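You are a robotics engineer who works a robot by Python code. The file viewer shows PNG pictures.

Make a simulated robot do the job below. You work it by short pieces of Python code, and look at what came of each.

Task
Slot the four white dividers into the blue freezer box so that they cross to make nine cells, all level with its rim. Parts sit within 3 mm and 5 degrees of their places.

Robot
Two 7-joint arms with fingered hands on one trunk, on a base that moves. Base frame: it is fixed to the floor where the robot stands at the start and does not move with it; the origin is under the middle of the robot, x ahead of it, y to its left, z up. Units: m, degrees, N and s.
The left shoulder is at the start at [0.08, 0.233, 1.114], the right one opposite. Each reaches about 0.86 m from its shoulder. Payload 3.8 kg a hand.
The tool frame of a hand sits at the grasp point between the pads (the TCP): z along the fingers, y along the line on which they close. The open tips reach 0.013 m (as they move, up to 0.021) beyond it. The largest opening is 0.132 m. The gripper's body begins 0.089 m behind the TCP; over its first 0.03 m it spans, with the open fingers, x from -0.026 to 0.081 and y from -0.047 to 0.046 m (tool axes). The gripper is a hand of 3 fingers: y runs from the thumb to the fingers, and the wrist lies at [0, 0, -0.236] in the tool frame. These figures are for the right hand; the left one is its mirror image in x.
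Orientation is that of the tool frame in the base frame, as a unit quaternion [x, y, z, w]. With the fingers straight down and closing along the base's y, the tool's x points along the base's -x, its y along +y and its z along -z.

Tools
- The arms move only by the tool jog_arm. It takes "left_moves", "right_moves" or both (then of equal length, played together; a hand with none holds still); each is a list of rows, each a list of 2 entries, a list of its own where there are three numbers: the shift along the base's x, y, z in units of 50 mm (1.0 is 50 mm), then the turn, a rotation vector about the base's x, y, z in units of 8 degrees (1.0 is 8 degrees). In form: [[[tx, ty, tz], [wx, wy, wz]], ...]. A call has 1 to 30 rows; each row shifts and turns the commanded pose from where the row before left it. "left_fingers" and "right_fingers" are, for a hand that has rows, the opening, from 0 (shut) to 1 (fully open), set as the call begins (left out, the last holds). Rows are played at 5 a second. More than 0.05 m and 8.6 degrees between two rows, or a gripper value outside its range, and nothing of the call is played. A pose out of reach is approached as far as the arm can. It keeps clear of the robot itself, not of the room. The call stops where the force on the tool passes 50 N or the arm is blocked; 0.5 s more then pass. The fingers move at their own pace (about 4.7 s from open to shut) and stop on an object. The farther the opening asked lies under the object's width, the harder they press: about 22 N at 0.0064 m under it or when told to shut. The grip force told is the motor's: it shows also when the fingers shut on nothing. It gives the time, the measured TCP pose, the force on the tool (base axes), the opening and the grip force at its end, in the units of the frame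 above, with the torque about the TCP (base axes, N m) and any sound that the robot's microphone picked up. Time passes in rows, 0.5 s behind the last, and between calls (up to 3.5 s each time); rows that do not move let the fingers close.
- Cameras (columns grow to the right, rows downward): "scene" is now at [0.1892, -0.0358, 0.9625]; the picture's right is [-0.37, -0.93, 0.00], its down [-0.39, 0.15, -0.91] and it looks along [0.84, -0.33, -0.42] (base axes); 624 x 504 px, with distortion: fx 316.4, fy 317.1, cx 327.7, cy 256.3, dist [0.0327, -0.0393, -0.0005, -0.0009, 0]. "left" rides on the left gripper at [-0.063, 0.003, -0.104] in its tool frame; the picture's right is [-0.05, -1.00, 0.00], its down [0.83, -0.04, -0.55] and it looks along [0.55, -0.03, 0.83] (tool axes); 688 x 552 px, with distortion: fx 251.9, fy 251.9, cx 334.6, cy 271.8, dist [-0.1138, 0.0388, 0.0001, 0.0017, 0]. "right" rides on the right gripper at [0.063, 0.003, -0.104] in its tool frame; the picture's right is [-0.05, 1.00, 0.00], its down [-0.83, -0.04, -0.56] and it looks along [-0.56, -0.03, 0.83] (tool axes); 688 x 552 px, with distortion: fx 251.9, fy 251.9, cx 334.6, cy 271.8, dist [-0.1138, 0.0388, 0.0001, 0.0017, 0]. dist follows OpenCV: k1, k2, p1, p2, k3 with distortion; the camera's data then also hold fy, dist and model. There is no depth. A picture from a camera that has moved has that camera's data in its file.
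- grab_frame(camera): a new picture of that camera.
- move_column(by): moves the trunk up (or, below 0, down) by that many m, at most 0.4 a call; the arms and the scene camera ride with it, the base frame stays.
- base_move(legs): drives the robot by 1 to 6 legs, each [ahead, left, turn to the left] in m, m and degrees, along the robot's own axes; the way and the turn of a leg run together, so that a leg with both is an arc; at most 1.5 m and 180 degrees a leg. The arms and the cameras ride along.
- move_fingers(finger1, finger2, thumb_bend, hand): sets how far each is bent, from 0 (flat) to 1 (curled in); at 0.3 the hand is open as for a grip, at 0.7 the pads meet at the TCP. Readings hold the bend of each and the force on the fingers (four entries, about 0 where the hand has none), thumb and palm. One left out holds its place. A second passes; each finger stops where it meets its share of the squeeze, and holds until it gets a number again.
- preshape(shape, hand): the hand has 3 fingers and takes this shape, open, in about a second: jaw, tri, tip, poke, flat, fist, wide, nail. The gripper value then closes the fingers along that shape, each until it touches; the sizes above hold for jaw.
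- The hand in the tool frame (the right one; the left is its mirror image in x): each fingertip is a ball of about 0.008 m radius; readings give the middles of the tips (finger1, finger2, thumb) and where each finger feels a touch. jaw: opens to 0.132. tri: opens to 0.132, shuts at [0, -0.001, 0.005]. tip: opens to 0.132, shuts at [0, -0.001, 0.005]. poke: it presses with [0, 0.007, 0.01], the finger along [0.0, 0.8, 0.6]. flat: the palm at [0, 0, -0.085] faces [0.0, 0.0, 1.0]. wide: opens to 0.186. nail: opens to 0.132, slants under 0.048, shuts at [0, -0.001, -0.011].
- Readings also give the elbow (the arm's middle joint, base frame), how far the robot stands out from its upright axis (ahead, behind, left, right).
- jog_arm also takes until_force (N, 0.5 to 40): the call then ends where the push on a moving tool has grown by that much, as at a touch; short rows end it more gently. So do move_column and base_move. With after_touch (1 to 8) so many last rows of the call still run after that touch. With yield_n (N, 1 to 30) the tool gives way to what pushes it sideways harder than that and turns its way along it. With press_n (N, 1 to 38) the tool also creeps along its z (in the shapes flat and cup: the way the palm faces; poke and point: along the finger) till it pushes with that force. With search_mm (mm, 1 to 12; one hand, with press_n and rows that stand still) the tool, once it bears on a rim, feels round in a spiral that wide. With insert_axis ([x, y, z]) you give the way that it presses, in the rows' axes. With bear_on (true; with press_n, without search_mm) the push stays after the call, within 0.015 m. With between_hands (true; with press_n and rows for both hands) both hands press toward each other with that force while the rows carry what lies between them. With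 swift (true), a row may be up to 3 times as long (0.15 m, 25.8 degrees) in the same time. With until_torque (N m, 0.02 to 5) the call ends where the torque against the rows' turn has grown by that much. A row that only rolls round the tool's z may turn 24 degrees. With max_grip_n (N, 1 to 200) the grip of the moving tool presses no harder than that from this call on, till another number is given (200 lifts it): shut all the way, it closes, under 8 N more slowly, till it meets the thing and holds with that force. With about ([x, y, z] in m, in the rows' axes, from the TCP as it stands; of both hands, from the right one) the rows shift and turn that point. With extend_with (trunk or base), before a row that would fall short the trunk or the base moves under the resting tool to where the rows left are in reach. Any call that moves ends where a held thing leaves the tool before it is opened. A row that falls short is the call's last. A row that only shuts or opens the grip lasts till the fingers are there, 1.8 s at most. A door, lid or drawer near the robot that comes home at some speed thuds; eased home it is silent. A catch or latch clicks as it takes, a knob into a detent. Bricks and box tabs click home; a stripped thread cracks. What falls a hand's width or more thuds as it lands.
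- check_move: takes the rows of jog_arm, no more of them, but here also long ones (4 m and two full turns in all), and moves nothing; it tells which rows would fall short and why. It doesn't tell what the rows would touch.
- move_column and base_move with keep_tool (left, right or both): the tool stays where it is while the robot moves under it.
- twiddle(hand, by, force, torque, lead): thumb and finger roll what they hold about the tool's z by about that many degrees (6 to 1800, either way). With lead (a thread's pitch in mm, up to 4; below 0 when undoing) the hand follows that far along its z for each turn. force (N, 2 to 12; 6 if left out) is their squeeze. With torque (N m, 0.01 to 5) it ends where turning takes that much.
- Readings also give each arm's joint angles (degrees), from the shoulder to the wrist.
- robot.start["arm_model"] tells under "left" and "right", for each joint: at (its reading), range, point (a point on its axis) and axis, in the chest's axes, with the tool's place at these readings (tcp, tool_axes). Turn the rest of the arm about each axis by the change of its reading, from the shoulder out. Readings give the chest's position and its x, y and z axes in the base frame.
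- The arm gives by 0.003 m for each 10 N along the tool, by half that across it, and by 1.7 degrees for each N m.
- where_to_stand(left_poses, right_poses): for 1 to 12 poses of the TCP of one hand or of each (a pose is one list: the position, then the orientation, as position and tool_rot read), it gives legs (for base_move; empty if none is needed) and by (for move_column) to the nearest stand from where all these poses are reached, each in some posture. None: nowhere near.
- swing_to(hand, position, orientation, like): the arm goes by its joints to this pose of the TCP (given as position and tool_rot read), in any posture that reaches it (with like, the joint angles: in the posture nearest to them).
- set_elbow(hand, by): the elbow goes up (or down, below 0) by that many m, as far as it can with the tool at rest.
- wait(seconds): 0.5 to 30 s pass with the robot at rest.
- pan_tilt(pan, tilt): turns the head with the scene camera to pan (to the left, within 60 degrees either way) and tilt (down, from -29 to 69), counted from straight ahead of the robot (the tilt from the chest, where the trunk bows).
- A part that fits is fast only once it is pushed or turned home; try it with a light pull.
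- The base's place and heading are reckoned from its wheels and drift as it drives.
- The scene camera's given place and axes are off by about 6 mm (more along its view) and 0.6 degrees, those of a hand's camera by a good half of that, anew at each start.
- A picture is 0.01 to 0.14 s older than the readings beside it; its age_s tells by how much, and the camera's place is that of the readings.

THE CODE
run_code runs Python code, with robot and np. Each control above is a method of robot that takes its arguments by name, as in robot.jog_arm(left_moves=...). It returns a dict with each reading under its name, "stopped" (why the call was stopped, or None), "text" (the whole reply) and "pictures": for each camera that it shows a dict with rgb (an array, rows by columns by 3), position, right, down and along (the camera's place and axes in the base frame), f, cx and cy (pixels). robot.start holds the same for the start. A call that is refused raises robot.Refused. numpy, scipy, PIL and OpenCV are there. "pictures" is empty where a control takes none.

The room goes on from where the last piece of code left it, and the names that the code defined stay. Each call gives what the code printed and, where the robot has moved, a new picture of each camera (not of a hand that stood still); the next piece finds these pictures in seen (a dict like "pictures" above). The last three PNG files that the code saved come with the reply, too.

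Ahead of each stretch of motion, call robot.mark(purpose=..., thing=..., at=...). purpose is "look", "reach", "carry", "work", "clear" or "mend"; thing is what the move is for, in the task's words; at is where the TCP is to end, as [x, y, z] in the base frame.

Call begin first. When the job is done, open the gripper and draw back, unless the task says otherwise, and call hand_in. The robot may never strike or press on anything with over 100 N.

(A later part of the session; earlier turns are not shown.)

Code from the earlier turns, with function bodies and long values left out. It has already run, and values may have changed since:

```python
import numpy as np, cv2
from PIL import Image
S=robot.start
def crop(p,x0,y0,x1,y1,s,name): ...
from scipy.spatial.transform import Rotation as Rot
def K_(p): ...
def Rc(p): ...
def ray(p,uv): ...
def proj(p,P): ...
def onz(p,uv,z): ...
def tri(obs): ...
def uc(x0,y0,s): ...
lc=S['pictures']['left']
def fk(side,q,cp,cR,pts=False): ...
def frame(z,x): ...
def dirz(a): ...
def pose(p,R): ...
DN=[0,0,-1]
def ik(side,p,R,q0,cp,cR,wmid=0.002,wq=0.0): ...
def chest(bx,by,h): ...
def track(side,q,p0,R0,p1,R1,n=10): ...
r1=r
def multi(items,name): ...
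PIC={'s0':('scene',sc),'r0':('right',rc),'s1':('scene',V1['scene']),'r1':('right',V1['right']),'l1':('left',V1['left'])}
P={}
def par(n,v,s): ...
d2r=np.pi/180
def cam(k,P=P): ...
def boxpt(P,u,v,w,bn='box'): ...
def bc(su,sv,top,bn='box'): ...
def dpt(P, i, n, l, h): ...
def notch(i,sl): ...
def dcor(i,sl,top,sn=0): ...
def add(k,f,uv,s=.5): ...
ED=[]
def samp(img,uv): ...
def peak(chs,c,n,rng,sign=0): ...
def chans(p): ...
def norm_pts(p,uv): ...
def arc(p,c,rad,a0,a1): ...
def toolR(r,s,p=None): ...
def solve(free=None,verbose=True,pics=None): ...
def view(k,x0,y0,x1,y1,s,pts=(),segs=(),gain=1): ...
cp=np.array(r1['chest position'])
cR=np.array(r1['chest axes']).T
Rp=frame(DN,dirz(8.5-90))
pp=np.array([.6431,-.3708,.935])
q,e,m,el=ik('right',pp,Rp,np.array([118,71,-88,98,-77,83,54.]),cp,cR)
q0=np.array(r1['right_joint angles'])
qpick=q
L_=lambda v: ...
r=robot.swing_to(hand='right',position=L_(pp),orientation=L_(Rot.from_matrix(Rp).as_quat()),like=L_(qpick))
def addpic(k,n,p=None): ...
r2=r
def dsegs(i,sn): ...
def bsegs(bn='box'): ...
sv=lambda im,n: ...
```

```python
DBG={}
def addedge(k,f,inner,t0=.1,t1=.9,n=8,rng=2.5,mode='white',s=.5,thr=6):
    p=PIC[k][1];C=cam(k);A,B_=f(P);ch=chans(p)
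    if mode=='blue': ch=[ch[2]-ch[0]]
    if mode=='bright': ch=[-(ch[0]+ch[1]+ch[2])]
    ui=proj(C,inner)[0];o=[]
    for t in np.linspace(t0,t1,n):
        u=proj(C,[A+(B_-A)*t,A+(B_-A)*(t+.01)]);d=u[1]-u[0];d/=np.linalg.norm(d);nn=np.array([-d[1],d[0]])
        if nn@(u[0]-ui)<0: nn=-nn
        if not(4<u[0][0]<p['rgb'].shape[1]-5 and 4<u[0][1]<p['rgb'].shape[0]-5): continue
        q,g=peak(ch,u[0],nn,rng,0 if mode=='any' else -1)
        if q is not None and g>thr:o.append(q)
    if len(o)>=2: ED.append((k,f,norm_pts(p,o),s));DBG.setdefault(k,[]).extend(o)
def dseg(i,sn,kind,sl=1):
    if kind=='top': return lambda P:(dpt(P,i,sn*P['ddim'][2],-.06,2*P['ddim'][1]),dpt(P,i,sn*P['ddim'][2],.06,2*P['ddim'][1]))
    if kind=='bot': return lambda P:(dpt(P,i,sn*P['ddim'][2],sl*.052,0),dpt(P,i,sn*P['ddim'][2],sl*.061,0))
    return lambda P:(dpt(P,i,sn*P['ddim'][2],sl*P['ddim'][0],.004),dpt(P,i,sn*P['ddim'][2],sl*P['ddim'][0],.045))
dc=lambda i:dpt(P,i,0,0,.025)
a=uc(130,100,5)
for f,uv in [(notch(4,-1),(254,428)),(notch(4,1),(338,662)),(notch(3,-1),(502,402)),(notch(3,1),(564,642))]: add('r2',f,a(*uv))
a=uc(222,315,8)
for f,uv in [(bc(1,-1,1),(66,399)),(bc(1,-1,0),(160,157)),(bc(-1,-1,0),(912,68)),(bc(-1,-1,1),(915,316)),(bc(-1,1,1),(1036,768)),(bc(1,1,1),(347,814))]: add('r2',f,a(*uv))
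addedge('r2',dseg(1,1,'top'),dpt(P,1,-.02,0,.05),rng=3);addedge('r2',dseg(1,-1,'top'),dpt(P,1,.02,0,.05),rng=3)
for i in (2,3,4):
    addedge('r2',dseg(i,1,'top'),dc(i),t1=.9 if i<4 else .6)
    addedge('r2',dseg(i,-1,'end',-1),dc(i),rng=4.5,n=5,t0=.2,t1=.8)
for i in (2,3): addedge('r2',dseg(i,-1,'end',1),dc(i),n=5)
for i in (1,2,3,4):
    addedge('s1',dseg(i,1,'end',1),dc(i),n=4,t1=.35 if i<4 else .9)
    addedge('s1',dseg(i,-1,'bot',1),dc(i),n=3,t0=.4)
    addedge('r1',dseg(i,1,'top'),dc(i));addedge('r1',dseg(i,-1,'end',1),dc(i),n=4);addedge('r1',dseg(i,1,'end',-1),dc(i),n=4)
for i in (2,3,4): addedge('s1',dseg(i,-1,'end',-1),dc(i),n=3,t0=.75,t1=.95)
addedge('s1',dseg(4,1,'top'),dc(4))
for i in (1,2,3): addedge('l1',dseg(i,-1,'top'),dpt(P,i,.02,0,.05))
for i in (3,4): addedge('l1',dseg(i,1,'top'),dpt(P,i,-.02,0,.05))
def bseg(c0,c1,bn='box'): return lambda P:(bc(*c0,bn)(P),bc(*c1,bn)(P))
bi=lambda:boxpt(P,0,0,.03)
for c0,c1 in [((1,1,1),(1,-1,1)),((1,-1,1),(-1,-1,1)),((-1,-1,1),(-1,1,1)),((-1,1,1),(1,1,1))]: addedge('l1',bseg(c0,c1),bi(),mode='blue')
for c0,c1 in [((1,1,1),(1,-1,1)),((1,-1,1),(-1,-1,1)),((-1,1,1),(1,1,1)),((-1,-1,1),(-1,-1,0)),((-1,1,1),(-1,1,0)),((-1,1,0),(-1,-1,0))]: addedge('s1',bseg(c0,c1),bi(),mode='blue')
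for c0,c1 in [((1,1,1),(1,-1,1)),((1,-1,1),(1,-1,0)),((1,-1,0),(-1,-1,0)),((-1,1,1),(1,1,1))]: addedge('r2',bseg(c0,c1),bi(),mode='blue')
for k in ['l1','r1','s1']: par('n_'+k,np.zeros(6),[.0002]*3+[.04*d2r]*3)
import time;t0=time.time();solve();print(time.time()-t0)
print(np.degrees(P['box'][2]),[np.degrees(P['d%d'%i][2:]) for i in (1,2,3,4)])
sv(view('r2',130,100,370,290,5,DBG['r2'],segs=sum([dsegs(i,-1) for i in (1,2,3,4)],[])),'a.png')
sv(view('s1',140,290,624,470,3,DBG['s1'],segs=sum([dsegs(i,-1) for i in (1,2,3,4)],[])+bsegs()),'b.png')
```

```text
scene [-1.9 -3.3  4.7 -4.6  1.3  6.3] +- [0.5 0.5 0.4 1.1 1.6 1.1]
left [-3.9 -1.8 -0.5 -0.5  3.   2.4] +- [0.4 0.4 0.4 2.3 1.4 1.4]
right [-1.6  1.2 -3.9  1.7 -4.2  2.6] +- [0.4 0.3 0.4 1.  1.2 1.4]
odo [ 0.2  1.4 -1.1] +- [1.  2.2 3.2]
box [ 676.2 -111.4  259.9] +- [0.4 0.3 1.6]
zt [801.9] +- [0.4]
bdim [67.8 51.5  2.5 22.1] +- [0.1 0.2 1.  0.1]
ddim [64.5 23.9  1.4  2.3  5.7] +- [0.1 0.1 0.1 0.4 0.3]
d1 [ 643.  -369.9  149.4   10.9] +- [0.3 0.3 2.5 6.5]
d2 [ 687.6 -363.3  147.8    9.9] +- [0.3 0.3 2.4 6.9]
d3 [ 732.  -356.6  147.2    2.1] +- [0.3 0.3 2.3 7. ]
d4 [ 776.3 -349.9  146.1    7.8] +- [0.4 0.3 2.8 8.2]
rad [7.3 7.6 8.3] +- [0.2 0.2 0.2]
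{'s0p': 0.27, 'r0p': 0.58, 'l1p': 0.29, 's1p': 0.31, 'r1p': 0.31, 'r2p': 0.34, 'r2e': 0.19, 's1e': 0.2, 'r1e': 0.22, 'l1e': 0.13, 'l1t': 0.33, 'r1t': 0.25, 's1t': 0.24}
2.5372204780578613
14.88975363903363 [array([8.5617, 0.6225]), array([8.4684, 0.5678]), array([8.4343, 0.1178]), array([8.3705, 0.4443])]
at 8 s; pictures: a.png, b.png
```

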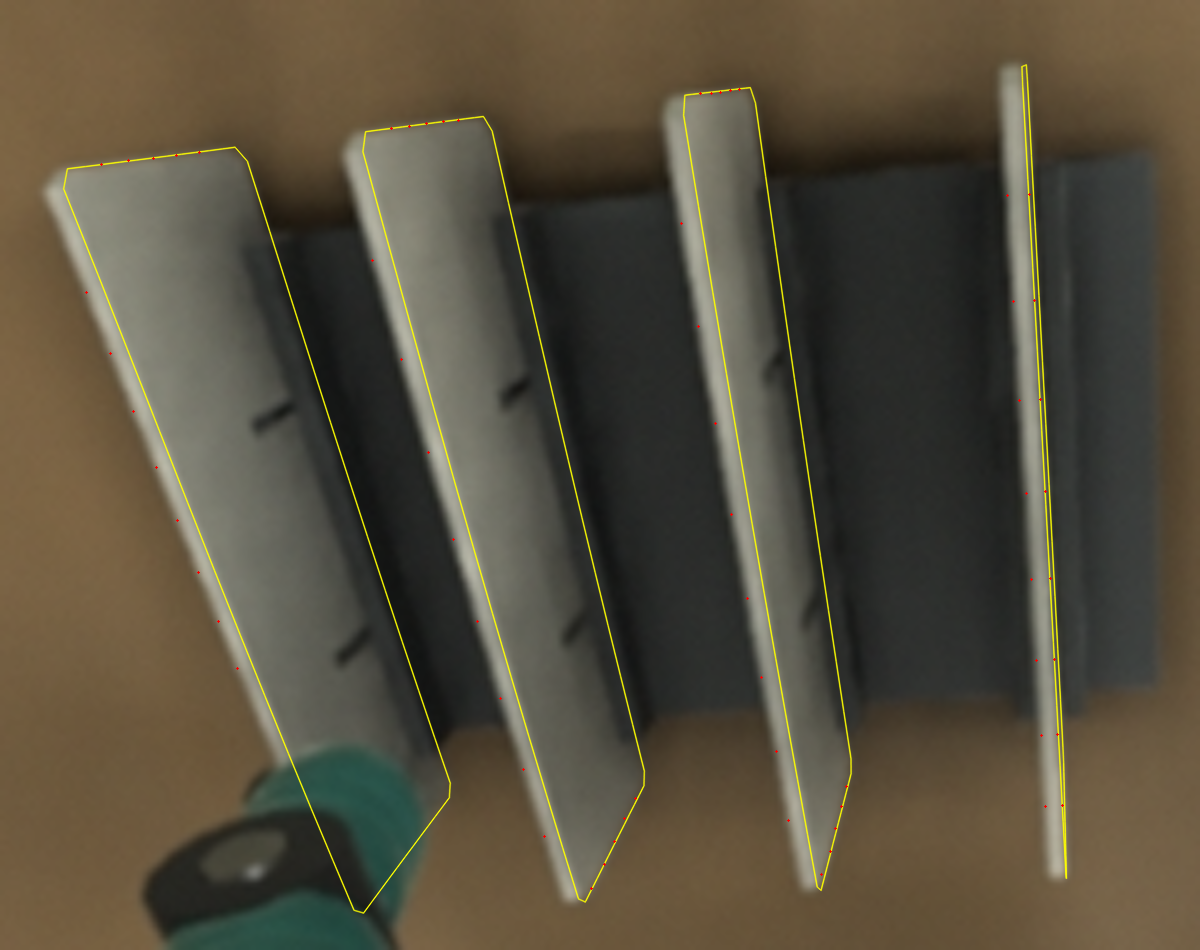

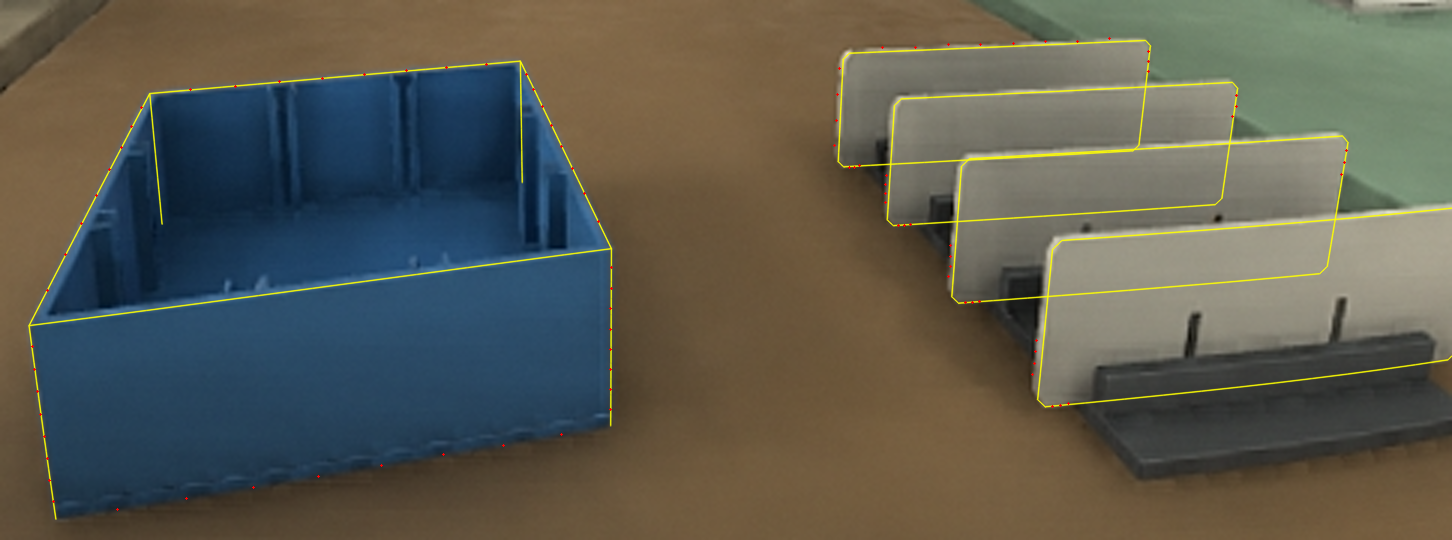

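```python
def cur(s,rr=None):
    rr=rr or r; return np.array(rr[s+'_position']),Rot.from_quat(rr[s+'_tool_rot']).as_matrix()
def rows_from(poses):
    o=[]
    for (p0,R0),(p1,R1) in zip(poses[:-1],poses[1:]):
        o.append([L_((p1-p0)/.05),L_(np.degrees(Rot.from_matrix(R1@R0.T).as_rotvec())/8)])
    return o
ease=lambda t:t*t*(3-2*t)
def slerp(R0,R1,t): return Rot.from_rotvec(Rot.from_matrix(R1@R0.T).as_rotvec()*t).as_matrix()@R0
def line(s,p1,R1,n,e=True):
    p0,R0=cur(s);p1=np.array(p1,float);R1=R0 if R1 is None else R1
    ts=np.linspace(0,1,n+1);ts=ease(ts) if e else ts
    return rows_from([(p0+(p1-p0)*t,slerp(R0,R1,t)) for t in ts])
Z=[[0,0,0],[0,0,0]]
def rep(*sides):
    print('t',r['t'],'stopped',r['stopped'],[l for l in r['text'].split('\n') if not l.startswith(('left_','right_','t:','trunk','robot x','stands','chest','head'))])
    for s in sides:
        print(s,*[(k,r[s+'_'+k]) for k in ['position','tool_rot','force','torque','width','grip_force','finger forces','fingertips','joint angles']])
        print({k:v for k,v in r.items() if k.startswith(s) and k not in S})
r=robot.jog_arm(right_moves=line('right',[.6427,-.3699,.880],Rp,17),right_fingers=0.16);rep('right')
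```

```text
t 14.6 stopped None ["right joints allow a turn about the tool's z of: [100.0, -240.0]"]
right ('position', [0.643, -0.3694, 0.8796]) ('tool_rot', [0.759, -0.651, 0.001, 0.0]) ('force', [0.0, 0.5, 0.6]) ('torque', [-0.02, 0.02, 0.01]) ('width', 0.0209) ('grip_force', 0.1) ('finger forces', [0.1, 0.1, 0.1, 0.1, 0.0, 0.0]) ('fingertips', [[0.0118, 0.0188, 0.0048], [-0.012, 0.0196, 0.0047], [0.0001, -0.02, 0.0051]]) ('joint angles', [111.3, 82.9, -86.2, 128.1, -83.6, 77.5, 69.7])
{"right joints allow a turn about the tool's z of": [100.0, -240.0]}
at 15 s; pictures: scene, right
```

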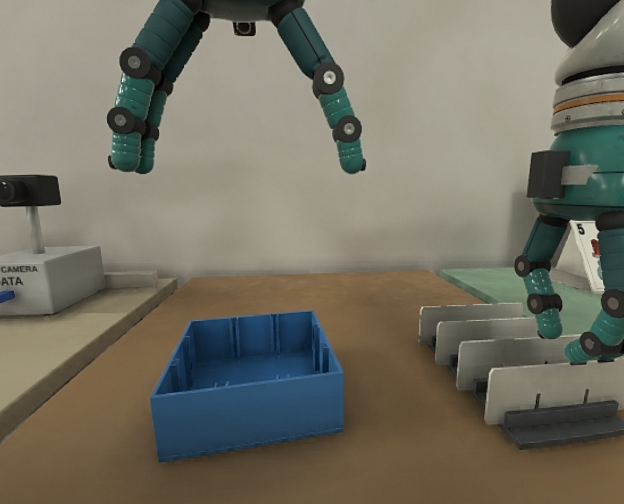

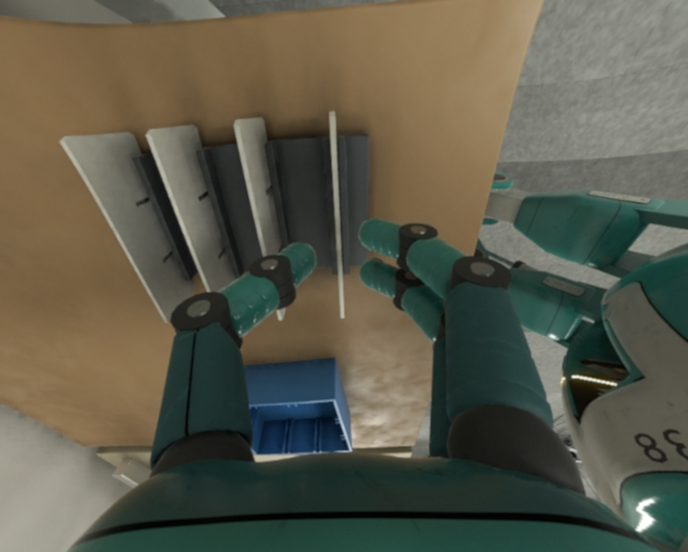

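```python
addpic('r3','right');addpic('s3','scene');r3=r
def intool(k,s,rr,uv,x):
    p,R=cur(s,rr);C=cam(k);o=R.T@(C['position']-p);d=R.T@ray(C,uv);return o+d*(x-o[0])/d[0]
for nm,uv,x in [('thumb dip',(269,263),.010),('thumb pip',(199,308),.011),('f dip',(418,231),.0215),('f pip',(480,269),.023)]: print(nm,intool('r3','right',r,uv,x))
p_,R_=cur('right');print([R_.T@(dpt(P,1,0,l,.048)-p_) for l in (-.0645,.0645)])
sv(view('r3',230,100,450,330,5,segs=dsegs(1,-1)+dsegs(1,1)+dsegs(2,-1)),'a.png')
sv(view('s3',480,220,624,440,5),'b.png')
```

```text
thumb dip [ 0.01   -0.0296 -0.0167]
thumb pip [ 0.011  -0.0474 -0.0453]
f dip [ 0.0215  0.0311 -0.0174]
f pip [ 0.023   0.0407 -0.0475]
[array([0.065 , 0.0003, 0.024 ]), array([-0.064 , -0.0002,  0.0238])]
at 15 s; pictures: a.png, b.png
```

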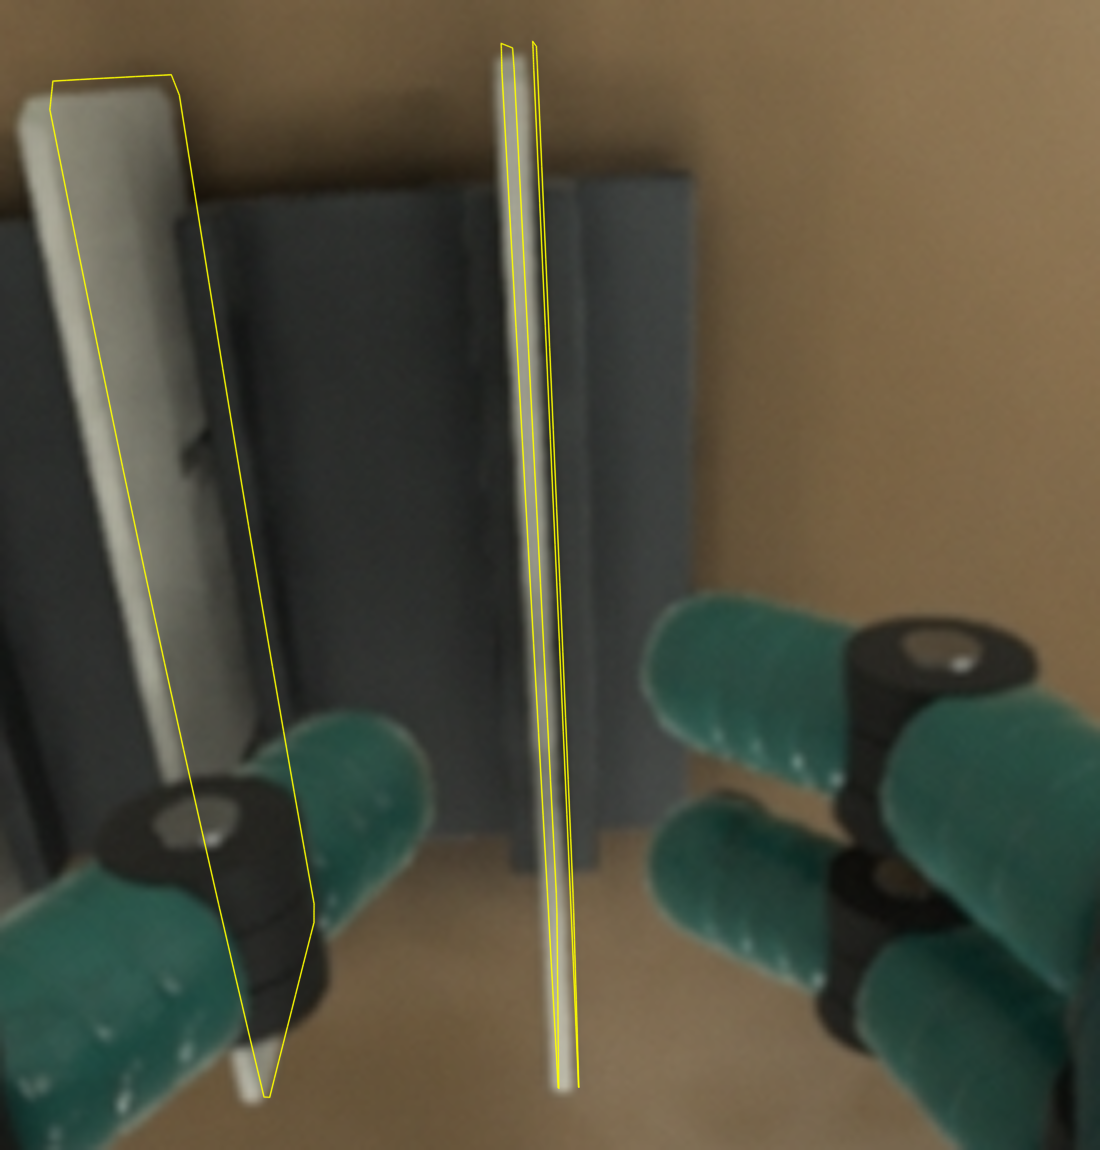

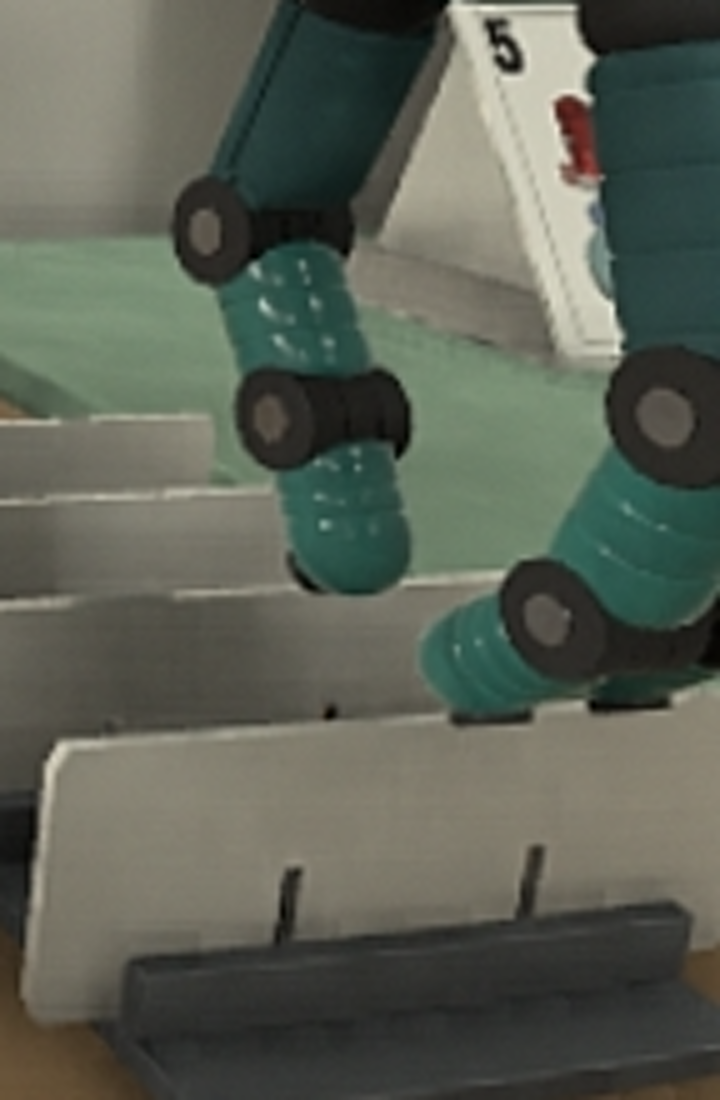

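```python
def addpic(k,n,p=None):
    PIC[k]=(n,p or seen[n]);par('n_'+k,np.zeros(6),[.0004]*3+[.1*d2r]*3 if n!='scene' else [.0002]*3+[.03*d2r]*3)
for k in ['r1','r2','r3','l1']: par('n_'+k,np.zeros(6),[.0004]*3+[.1*d2r]*3)
addedge('r3',dseg(1,1,'top'),dpt(P,1,-.02,0,.05),rng=3.5);addedge('r3',dseg(1,-1,'top'),dpt(P,1,.02,0,.05),rng=3.5)
for i in (2,3,4):
    addedge('r3',dseg(i,1,'top'),dc(i),t1=.45,rng=3.5,n=5)
    addedge('r3',dseg(i,-1,'end',-1),dc(i),rng=5,n=5,t0=.2,t1=.8)
for c0,c1,t0,t1 in [((1,-1,0),(-1,-1,0),.3,.9),((-1,1,1),(1,1,1),.1,.7)]: addedge('r3',bseg(c0,c1),bi(),mode='blue',t0=t0,t1=t1,rng=3.5)
a=uc(230,100,5);add('r3',lambda P:dpt(P,1,0,P['ddim'][0],2*P['ddim'][1]-.0025),a(563,1094))
solve();print({k:(P[k]*1e3).round(1) for k in P if k.startswith('n_')})
sv(view('r3',50,100,450,470,3,DBG['r3'],segs=sum([dsegs(i,-1) for i in (1,2,3,4)],[])+bsegs()),'a.png')
print(PIC['r3'][1]['position'],p_+R_@[.063,.003,-.104],PIC['r3'][1]['age_s'])
```

```text
scene [-2.  -3.3  4.8 -4.2  1.2  6. ] +- [0.5 0.5 0.4 1.1 1.6 1.2]
left [-3.9 -1.8 -0.4 -0.7  3.4  1.9] +- [0.5 0.5 0.5 2.6 2.  2. ]
right [-1.6  0.7 -4.3  0.3 -4.6  2.5] +- [0.4 0.4 0.4 1.2 1.4 1.6]
odo [-0.   1.1 -0.8] +- [1.1 2.2 3.2]
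box [ 676.1 -111.4  260.4] +- [0.4 0.3 1.7]
zt [802.2] +- [0.4]
bdim [67.7 51.5  2.5 22.1] +- [0.1 0.2 1.  0.1]
ddim [64.5 23.9  1.4  2.4  5.7] +- [0.1 0.1 0.  0.3 0.3]
d1 [ 643.2 -369.8  149.9   12. ] +- [0.3 0.4 2.1 6.3]
d2 [ 687.7 -363.2  148.3    9.4] +- [0.4 0.4 2.4 6.8]
d3 [ 732.1 -356.5  147.9    1.6] +- [0.4 0.4 2.2 7. ]
d4 [ 776.3 -349.8  146.8    7.6] +- [0.4 0.4 2.8 8.2]
rad [7.3 7.6 8.3] +- [0.2 0.2 0.2]
{'s0p': 0.26, 'r0p': 0.56, 'l1p': 0.29, 's1p': 0.3, 'r1p': 0.32, 'r2p': 0.35, 'r3p': 0.37, 'r2e': 0.18, 's1e': 0.19, 'r1e': 0.21, 'l1e': 0.13, 'r3e': 0.14, 'l1t': 0.34, 'r1t': 0.26, 's1t': 0.24}
{'n_r2': array([-0.1,  0.3,  0. ,  0.6,  1.8, -1.7]), 'n_s2': array([-0., -0., -0.,  0., -0., -0.]), 'n_l1': array([-0.2, -0.1, -0. , -0.1,  0.5,  0.3]), 'n_r1': array([-0.1,  0.3,  0.6,  1. ,  0.4,  1.2]), 'n_s1': array([ 0.1, -0.1,  0. ,  0.2,  0.4,  0.2]), 'n_r3': array([ 0.4, -0.7, -0.7, -1.3,  0.7, -0.1]), 'n_s3': array([0., 0., 0., 0., 0., 0.])}
[ 0.6494 -0.4311  0.9821] [ 0.6495 -0.432   0.9837] 0.039
at 15 s; pictures: a.png
```

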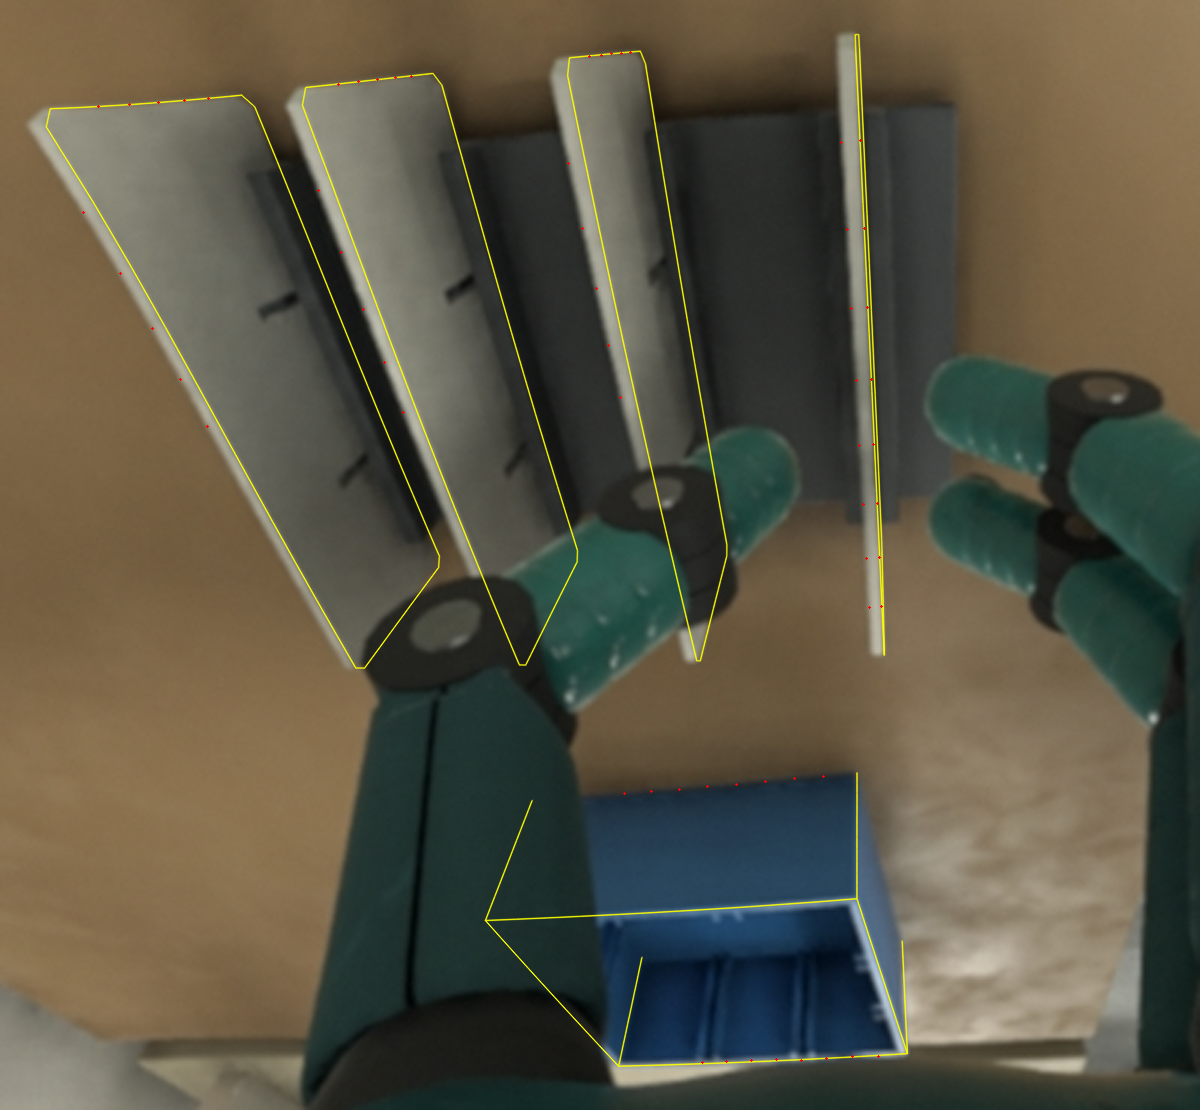

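```python
for k,s,rr in [('r0','right',S),('r1','right',r1),('r2','right',r2),('r3','right',r3),('l1','left',r1)]:
    p,R=cur(s,rr);C=PIC[k][1];pf,Rf=fk(s,rr[s+'_joint angles'],np.array(rr['chest position']),np.array(rr['chest axes']).T)
    print(k,R.T@(C['position']-p),R.T@C['along'],R.T@C['right'],'fit',R.T@(cam(k)['position']-p),'fk-p',pf-p)
p,R=cur('left',S);print(R.T@(lc['position']-p))
print(r3['pictures'].keys(),[r3['pictures'][k]['position'] for k in r3['pictures']])
g=robot.grab_frame(camera='right');print(g['text'],g['pictures']['right']['position'])
```

```text
r0 [ 0.0627  0.003  -0.1041] [-0.5555 -0.0285  0.8311] [-0.0506  0.9987  0.0003] fit [ 0.0649  0.0024 -0.108 ] fk-p [-0.0001 -0.0014  0.0016]
r1 [ 0.0637  0.0041 -0.1032] [-0.5573 -0.0278  0.8298] [-0.0508  0.9987 -0.0006] fit [ 0.0651  0.0025 -0.1068] fk-p [ 0.0006  0.0003 -0.0005]
r2 [ 0.0637  0.0026 -0.1023] [-0.5581 -0.0288  0.8292] [-0.0521  0.9987 -0.0004] fit [ 0.0653  0.001  -0.1064] fk-p [ 0.0016  0.0002 -0.001 ]
r3 [ 0.0621  0.0029 -0.1024] [-0.5539 -0.0301  0.8321] [-0.054   0.9985  0.0002] fit [ 0.0649  0.002  -0.1066] fk-p [ 0.0008  0.0001 -0.0009]
l1 [-0.063   0.0031 -0.1038] [ 0.5544 -0.0276  0.8318] [-0.0507 -0.9987  0.0007] fit [-0.0646  0.0072 -0.1031] fk-p [ 0.0012  0.0013 -0.0009]
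[-0.0637  0.0037 -0.1033]
dict_keys([]) []
taken [ 0.6494 -0.4311  0.9821]
at 15 s; pictures: none, as the robot has not moved
```

```python
def shift(d,n,rv=(0,0,0),e=True):
    ts=np.linspace(0,1,n+1);ts=ease(ts) if e else ts
    return [[L_(np.array(d)*dt/.05),L_(np.array(rv)*dt/8)] for dt in np.diff(ts)]
r=robot.jog_arm(right_moves=shift([-.0003,-.0001,-.0298],6));rep('right')
assert r['stopped'] is None and max(r['right_finger forces'])<1
r=robot.jog_arm(right_moves=[Z,Z],right_fingers=0.0);rep('right')
```

```text
t 16.2 stopped None ["right joints allow a turn about the tool's z of: [100.0, -240.0]"]
right ('position', [0.6428, -0.3694, 0.8506]) ('tool_rot', [0.758, -0.652, -0.003, -0.003]) ('force', [0.5, 0.2, 0.2]) ('torque', [0.0, 0.0, 0.03]) ('width', 0.0209) ('grip_force', 0.1) ('finger forces', [0.1, 0.0, 0.0, 0.0, 0.0, 0.0]) ('fingertips', [[0.0118, 0.0188, 0.0048], [-0.012, 0.0196, 0.0047], [0.0001, -0.02, 0.0051]]) ('joint angles', [107.6, 81.7, -87.5, 128.0, -87.8, 74.3, 70.5])
{"right joints allow a turn about the tool's z of": [100.0, -240.0]}
t 17.7 stopped None ["right joints allow a turn about the tool's z of: [100.0, -240.0]"]
right ('position', [0.6426, -0.3693, 0.8506]) ('tool_rot', [0.758, -0.652, -0.003, -0.003]) ('force', [-0.4, -0.7, 0.3]) ('torque', [0.0, 0.0, 0.0]) ('width', 0.001) ('grip_force', 21.7) ('finger forces', [10.3, 10.2, 0.1, 0.0, 19.9, 0.0]) ('fingertips', [[0.0121, 0.0071, 0.0043], [-0.012, 0.0076, 0.0042], [0.0003, -0.0061, 0.0033]]) ('joint angles', [107.6, 81.7, -87.5, 128.0, -87.7, 74.3, 70.5])
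{'right_mean force': [-0.16, 0.1, 0.21], 'right_touch': [[0.0127, 0.0011, 0.004], [-0.0112, 0.0011, 0.0036], [0.0007, -0.0007, 0.0025]], "right joints allow a turn about the tool's z of": [100.0, -240.0]}
at 18 s; pictures: scene, right
```

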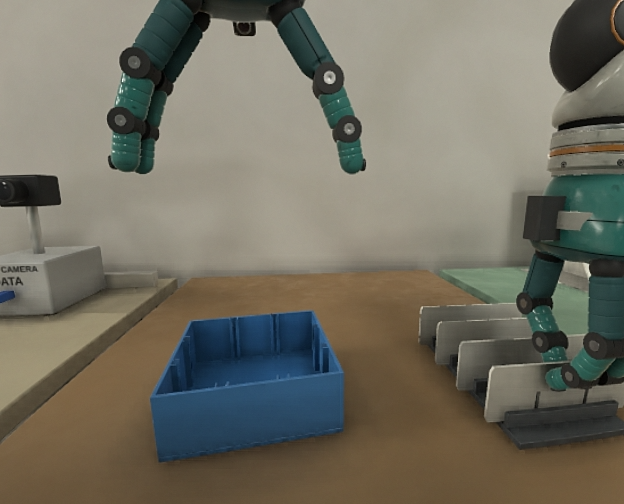

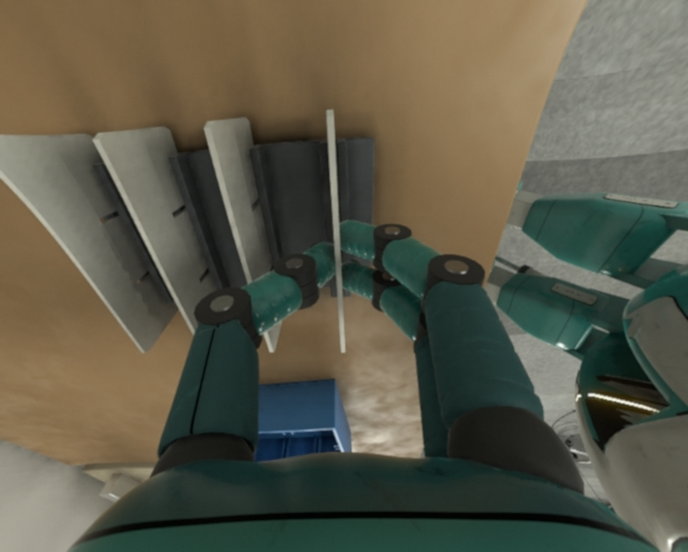

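```python
addpic('r4','right');r4=r
F=dirz(9.7);U=dirz(99.7);UP=np.array([0,0,1.])
H=np.array([.2063,-.2144,1.0])+.42*F
RhR=frame(U,-UP);RhL=frame(-U,UP);phR=H-.018*U;phL=phR+.0704*U
def bez(C,t):
    C=[np.array(c,float) for c in C]
    while len(C)>1: C=[a+(b-a)*t for a,b in zip(C[:-1],C[1:])]
    return C[0]
cl=lambda t,a,b:float(np.clip((t-a)/(b-a),0,1))
def lift_to(p0,R0,p1,R1,n):
    o=[]
    for t in np.linspace(0,1,n+1):
        u=ease(t);o.append((bez([p0,p0+[0,0,.11],[p0[0],p0[1],p1[2]],p1],u),slerp(R0,R1,ease(cl(t,.22,1)))))
    return o
N=26
PRr=lift_to(*cur('right'),phR,RhR,N)
p0,R0=cur('left');PL=[(p0+(phL-p0)*ease(cl(t,0,.7)),slerp(R0,RhL,ease(cl(t,0,.88)))) for t in np.linspace(0,1,N+1)]
rr_,rl_=rows_from(PRr),rows_from(PL)
print(max(np.linalg.norm(x[1]) for x in rr_+rl_),max(np.linalg.norm(x[0]) for x in rr_+rl_))
for p,R in PRr[::2]: print(p,min((p+R@[x,0,z])[2] for x,z in [(.065,.043),(-.065,.043),(.085,-.12)]).round(3))
print(robot.check_move(left_moves=rl_,right_moves=rr_)['text'])
```

```text
0.9824747765083085 0.38676459988760775
[ 0.6426 -0.3693  0.8506] 0.807
[ 0.6426 -0.3693  0.8561] 0.813
[ 0.6426 -0.3692  0.8708] 0.827
[ 0.6426 -0.3688  0.8914] 0.848
[ 0.6424 -0.3669  0.9147] 0.868
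[ 0.6419 -0.3618  0.9376] 0.883
[ 0.6409 -0.3513  0.9578] 0.894
[ 0.6393 -0.3333  0.9742] 0.903
[ 0.6368 -0.3068  0.986 ] 0.909
[ 0.6337 -0.2728  0.9936] 0.916
[ 0.6301 -0.2348  0.9978] 0.922
[ 0.6268 -0.1986  0.9995] 0.929
[ 0.6243 -0.1717  1.    ] 0.92
[ 0.6233 -0.1614  1.    ] 0.915
every row is in reach
left fingertips at the last pose, as now bent (base frame): [[0.54, -0.109, 0.987], [0.54, -0.109, 1.011], [0.686, -0.083, 0.999]]
right fingertips at the last pose, as now bent (base frame): [[0.616, -0.159, 0.987], [0.616, -0.159, 1.011], [0.63, -0.158, 0.999]]
at 18 s; pictures: scene
```

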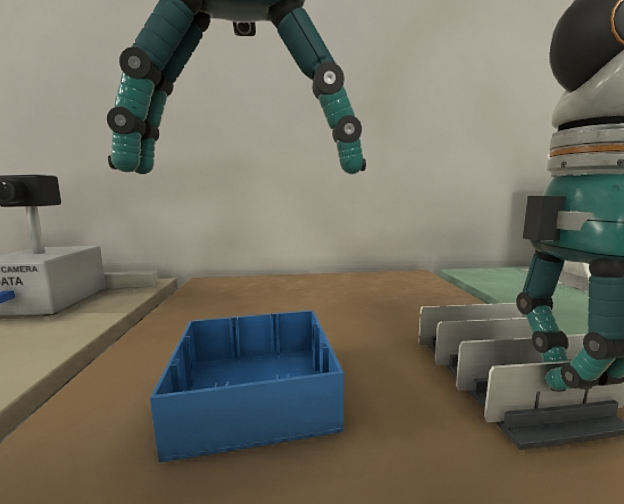

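```python
print('camera on post',tri([(cam('s1'),(25,190)),(cam('r0'),(650,466))]))
print('its base, near right corner',onz(cam('s1'),(52,314),.802))
print('card',onz(cam('r1'),(252,349),.802),onz(cam('r1'),(100,349),.802))
print('post',tri([(cam('s0'),(560,123)),(cam('r1'),(72,311))]))
print('left wrist',phL+.236*U,'right wrist',phR-.236*U)
```

```text
camera on post (array([0.9159, 0.3285, 0.9958]), [array([-0.74,  0.11]), array([-0.54,  0.16])])
its base, near right corner [0.8647 0.2664 0.802 ]
card [ 0.992  -0.6591  0.802 ] [ 1.0583 -1.081   0.802 ]
post (array([ 0.7849, -0.9091,  0.9244]), [array([0.73, 0.11]), array([0.87, 0.73])])
left wrist [0.5717 0.1406 1.    ] right wrist [ 0.6631 -0.394   1.    ]
at 18 s; pictures: none, as the robot has not moved
```

```python
robot.mark(purpose="carry",thing="first white divider, to the left hand to turn it notches up",at=L_(phR))
r=robot.jog_arm(left_moves=rl_,right_moves=rr_,left_fingers=0.16);rep('left','right')
```

```text
t 23.4 stopped None ["left joints allow a turn about the tool's z of: [210.0, -240.0]", "right joints allow a turn about the tool's z of: [240.0, -210.0]"]
left ('position', [0.612, -0.0907, 0.9982]) ('tool_rot', [0.542, -0.457, 0.54, 0.454]) ('force', [-0.7, -0.3, 0.1]) ('torque', [0.01, 0.02, -0.03]) ('width', 0.022) ('grip_force', 0.1) ('finger forces', [0.1, 0.0, 0.0, 0.0, 0.0, 0.0]) ('fingertips', [[-0.0118, 0.0191, 0.0053], [0.0124, 0.0189, 0.005], [0.0, -0.0208, 0.0047]]) ('joint angles', [59.2, 76.5, -44.5, 119.4, -8.1, 35.0, -7.8])
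{"left joints allow a turn about the tool's z of": [210.0, -240.0]}
right ('position', [0.6237, -0.1621, 0.9967]) ('tool_rot', [0.542, -0.454, -0.539, -0.457]) ('force', [-0.6, -0.2, 0.6]) ('torque', [-0.03, 0.0, 0.02]) ('width', 0.0003) ('grip_force', 22.3) ('finger forces', [9.8, 9.8, 0.1, 0.0, 19.6, 0.0]) ('fingertips', [[0.012, 0.0068, 0.0049], [-0.012, 0.0076, 0.0042], [0.0003, -0.0061, 0.0033]]) ('joint angles', [73.0, 75.5, -60.9, 120.4, 4.5, 29.0, -20.1])
{'right_touch': [[0.0127, 0.0011, 0.0038], [-0.0119, 0.0007, 0.0044], [0.0, -0.0009, 0.0027]], "right joints allow a turn about the tool's z of": [240.0, -210.0]}
at 23 s; pictures: scene, right, left
```

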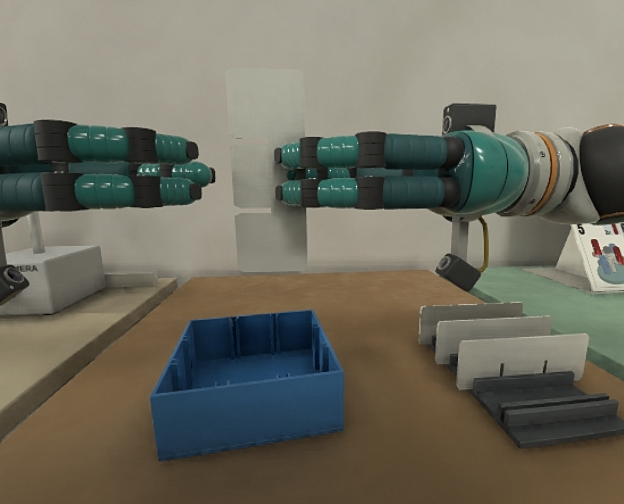

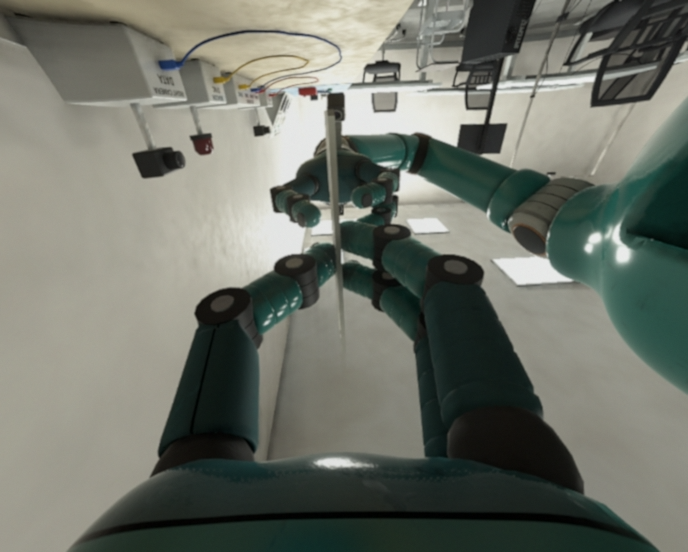

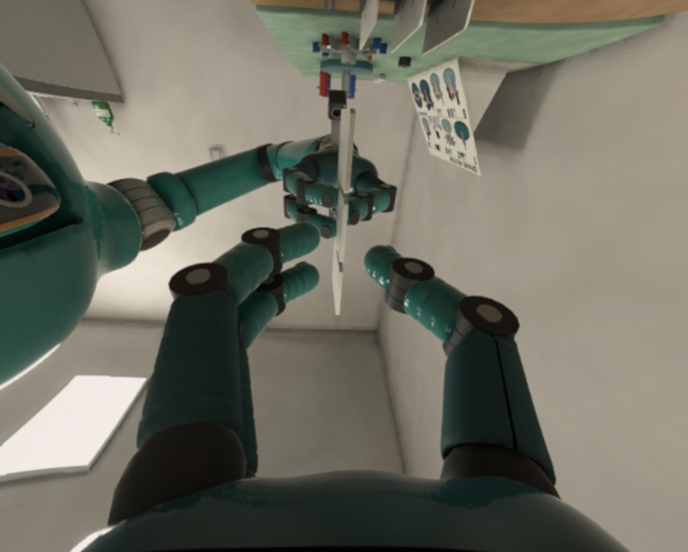

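```python
addpic('r5','right');addpic('l5','left');addpic('s5','scene');r5=r
NOM={}
def held(n,p,R,sig=(.003,.003,.003,.05,.05,.05)):
    NOM[n]=(np.array(p),R);par(n,np.zeros(6),sig)
def hpose(n,Q=P):
    p,R=NOM[n];return p+R@Q[n][:3],R@Rot.from_rotvec(Q[n][3:]).as_matrix()
def hpt(Q,n,x,y,z):
    p,R=hpose(n,Q);return p+R@np.array([x,y,z])
def hsegs(n,sy):
    L,Hh,t,c_=P['ddim'][:4];pts=[(-L+c_,-Hh),(L-c_,-Hh),(L,c_-Hh),(L,Hh-c_),(L-c_,Hh),(-L+c_,Hh),(-L,Hh-c_),(-L,c_-Hh)]
    X=[hpt(P,n,l,sy*t,h) for l,h in pts];return [(X[j],X[(j+1)%8]) for j in range(8)]
p_,R_=cur('right');held('h5',p_+R_@[0,0,.0185],R_)
def stretch(im):
    lo,hi=np.percentile(im,[1,99.5]);return np.clip((im-lo)/(hi-lo)*255,0,255).astype(np.uint8)
im=view('s5',170,55,330,285,5);im=np.clip((im.astype(float)-100)*3,0,255).astype(np.uint8)
sv(np.hstack([im,view('s5',170,55,330,285,5,segs=hsegs('h5',1))]),'a.png')
sv(np.hstack([view('l5',300,95,390,325,5),view('l5',300,95,390,325,5,segs=hsegs('h5',1)+hsegs('h5',-1))]),'b.png')
sv(np.hstack([view('r4',295,100,385,360,4),view('r5',295,100,385,360,4),view('r5',295,100,385,360,4,segs=hsegs('h5',1)+hsegs('h5',-1))]),'c.png')
```

```text
at 23 s; pictures: a.png, b.png, c.png
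```

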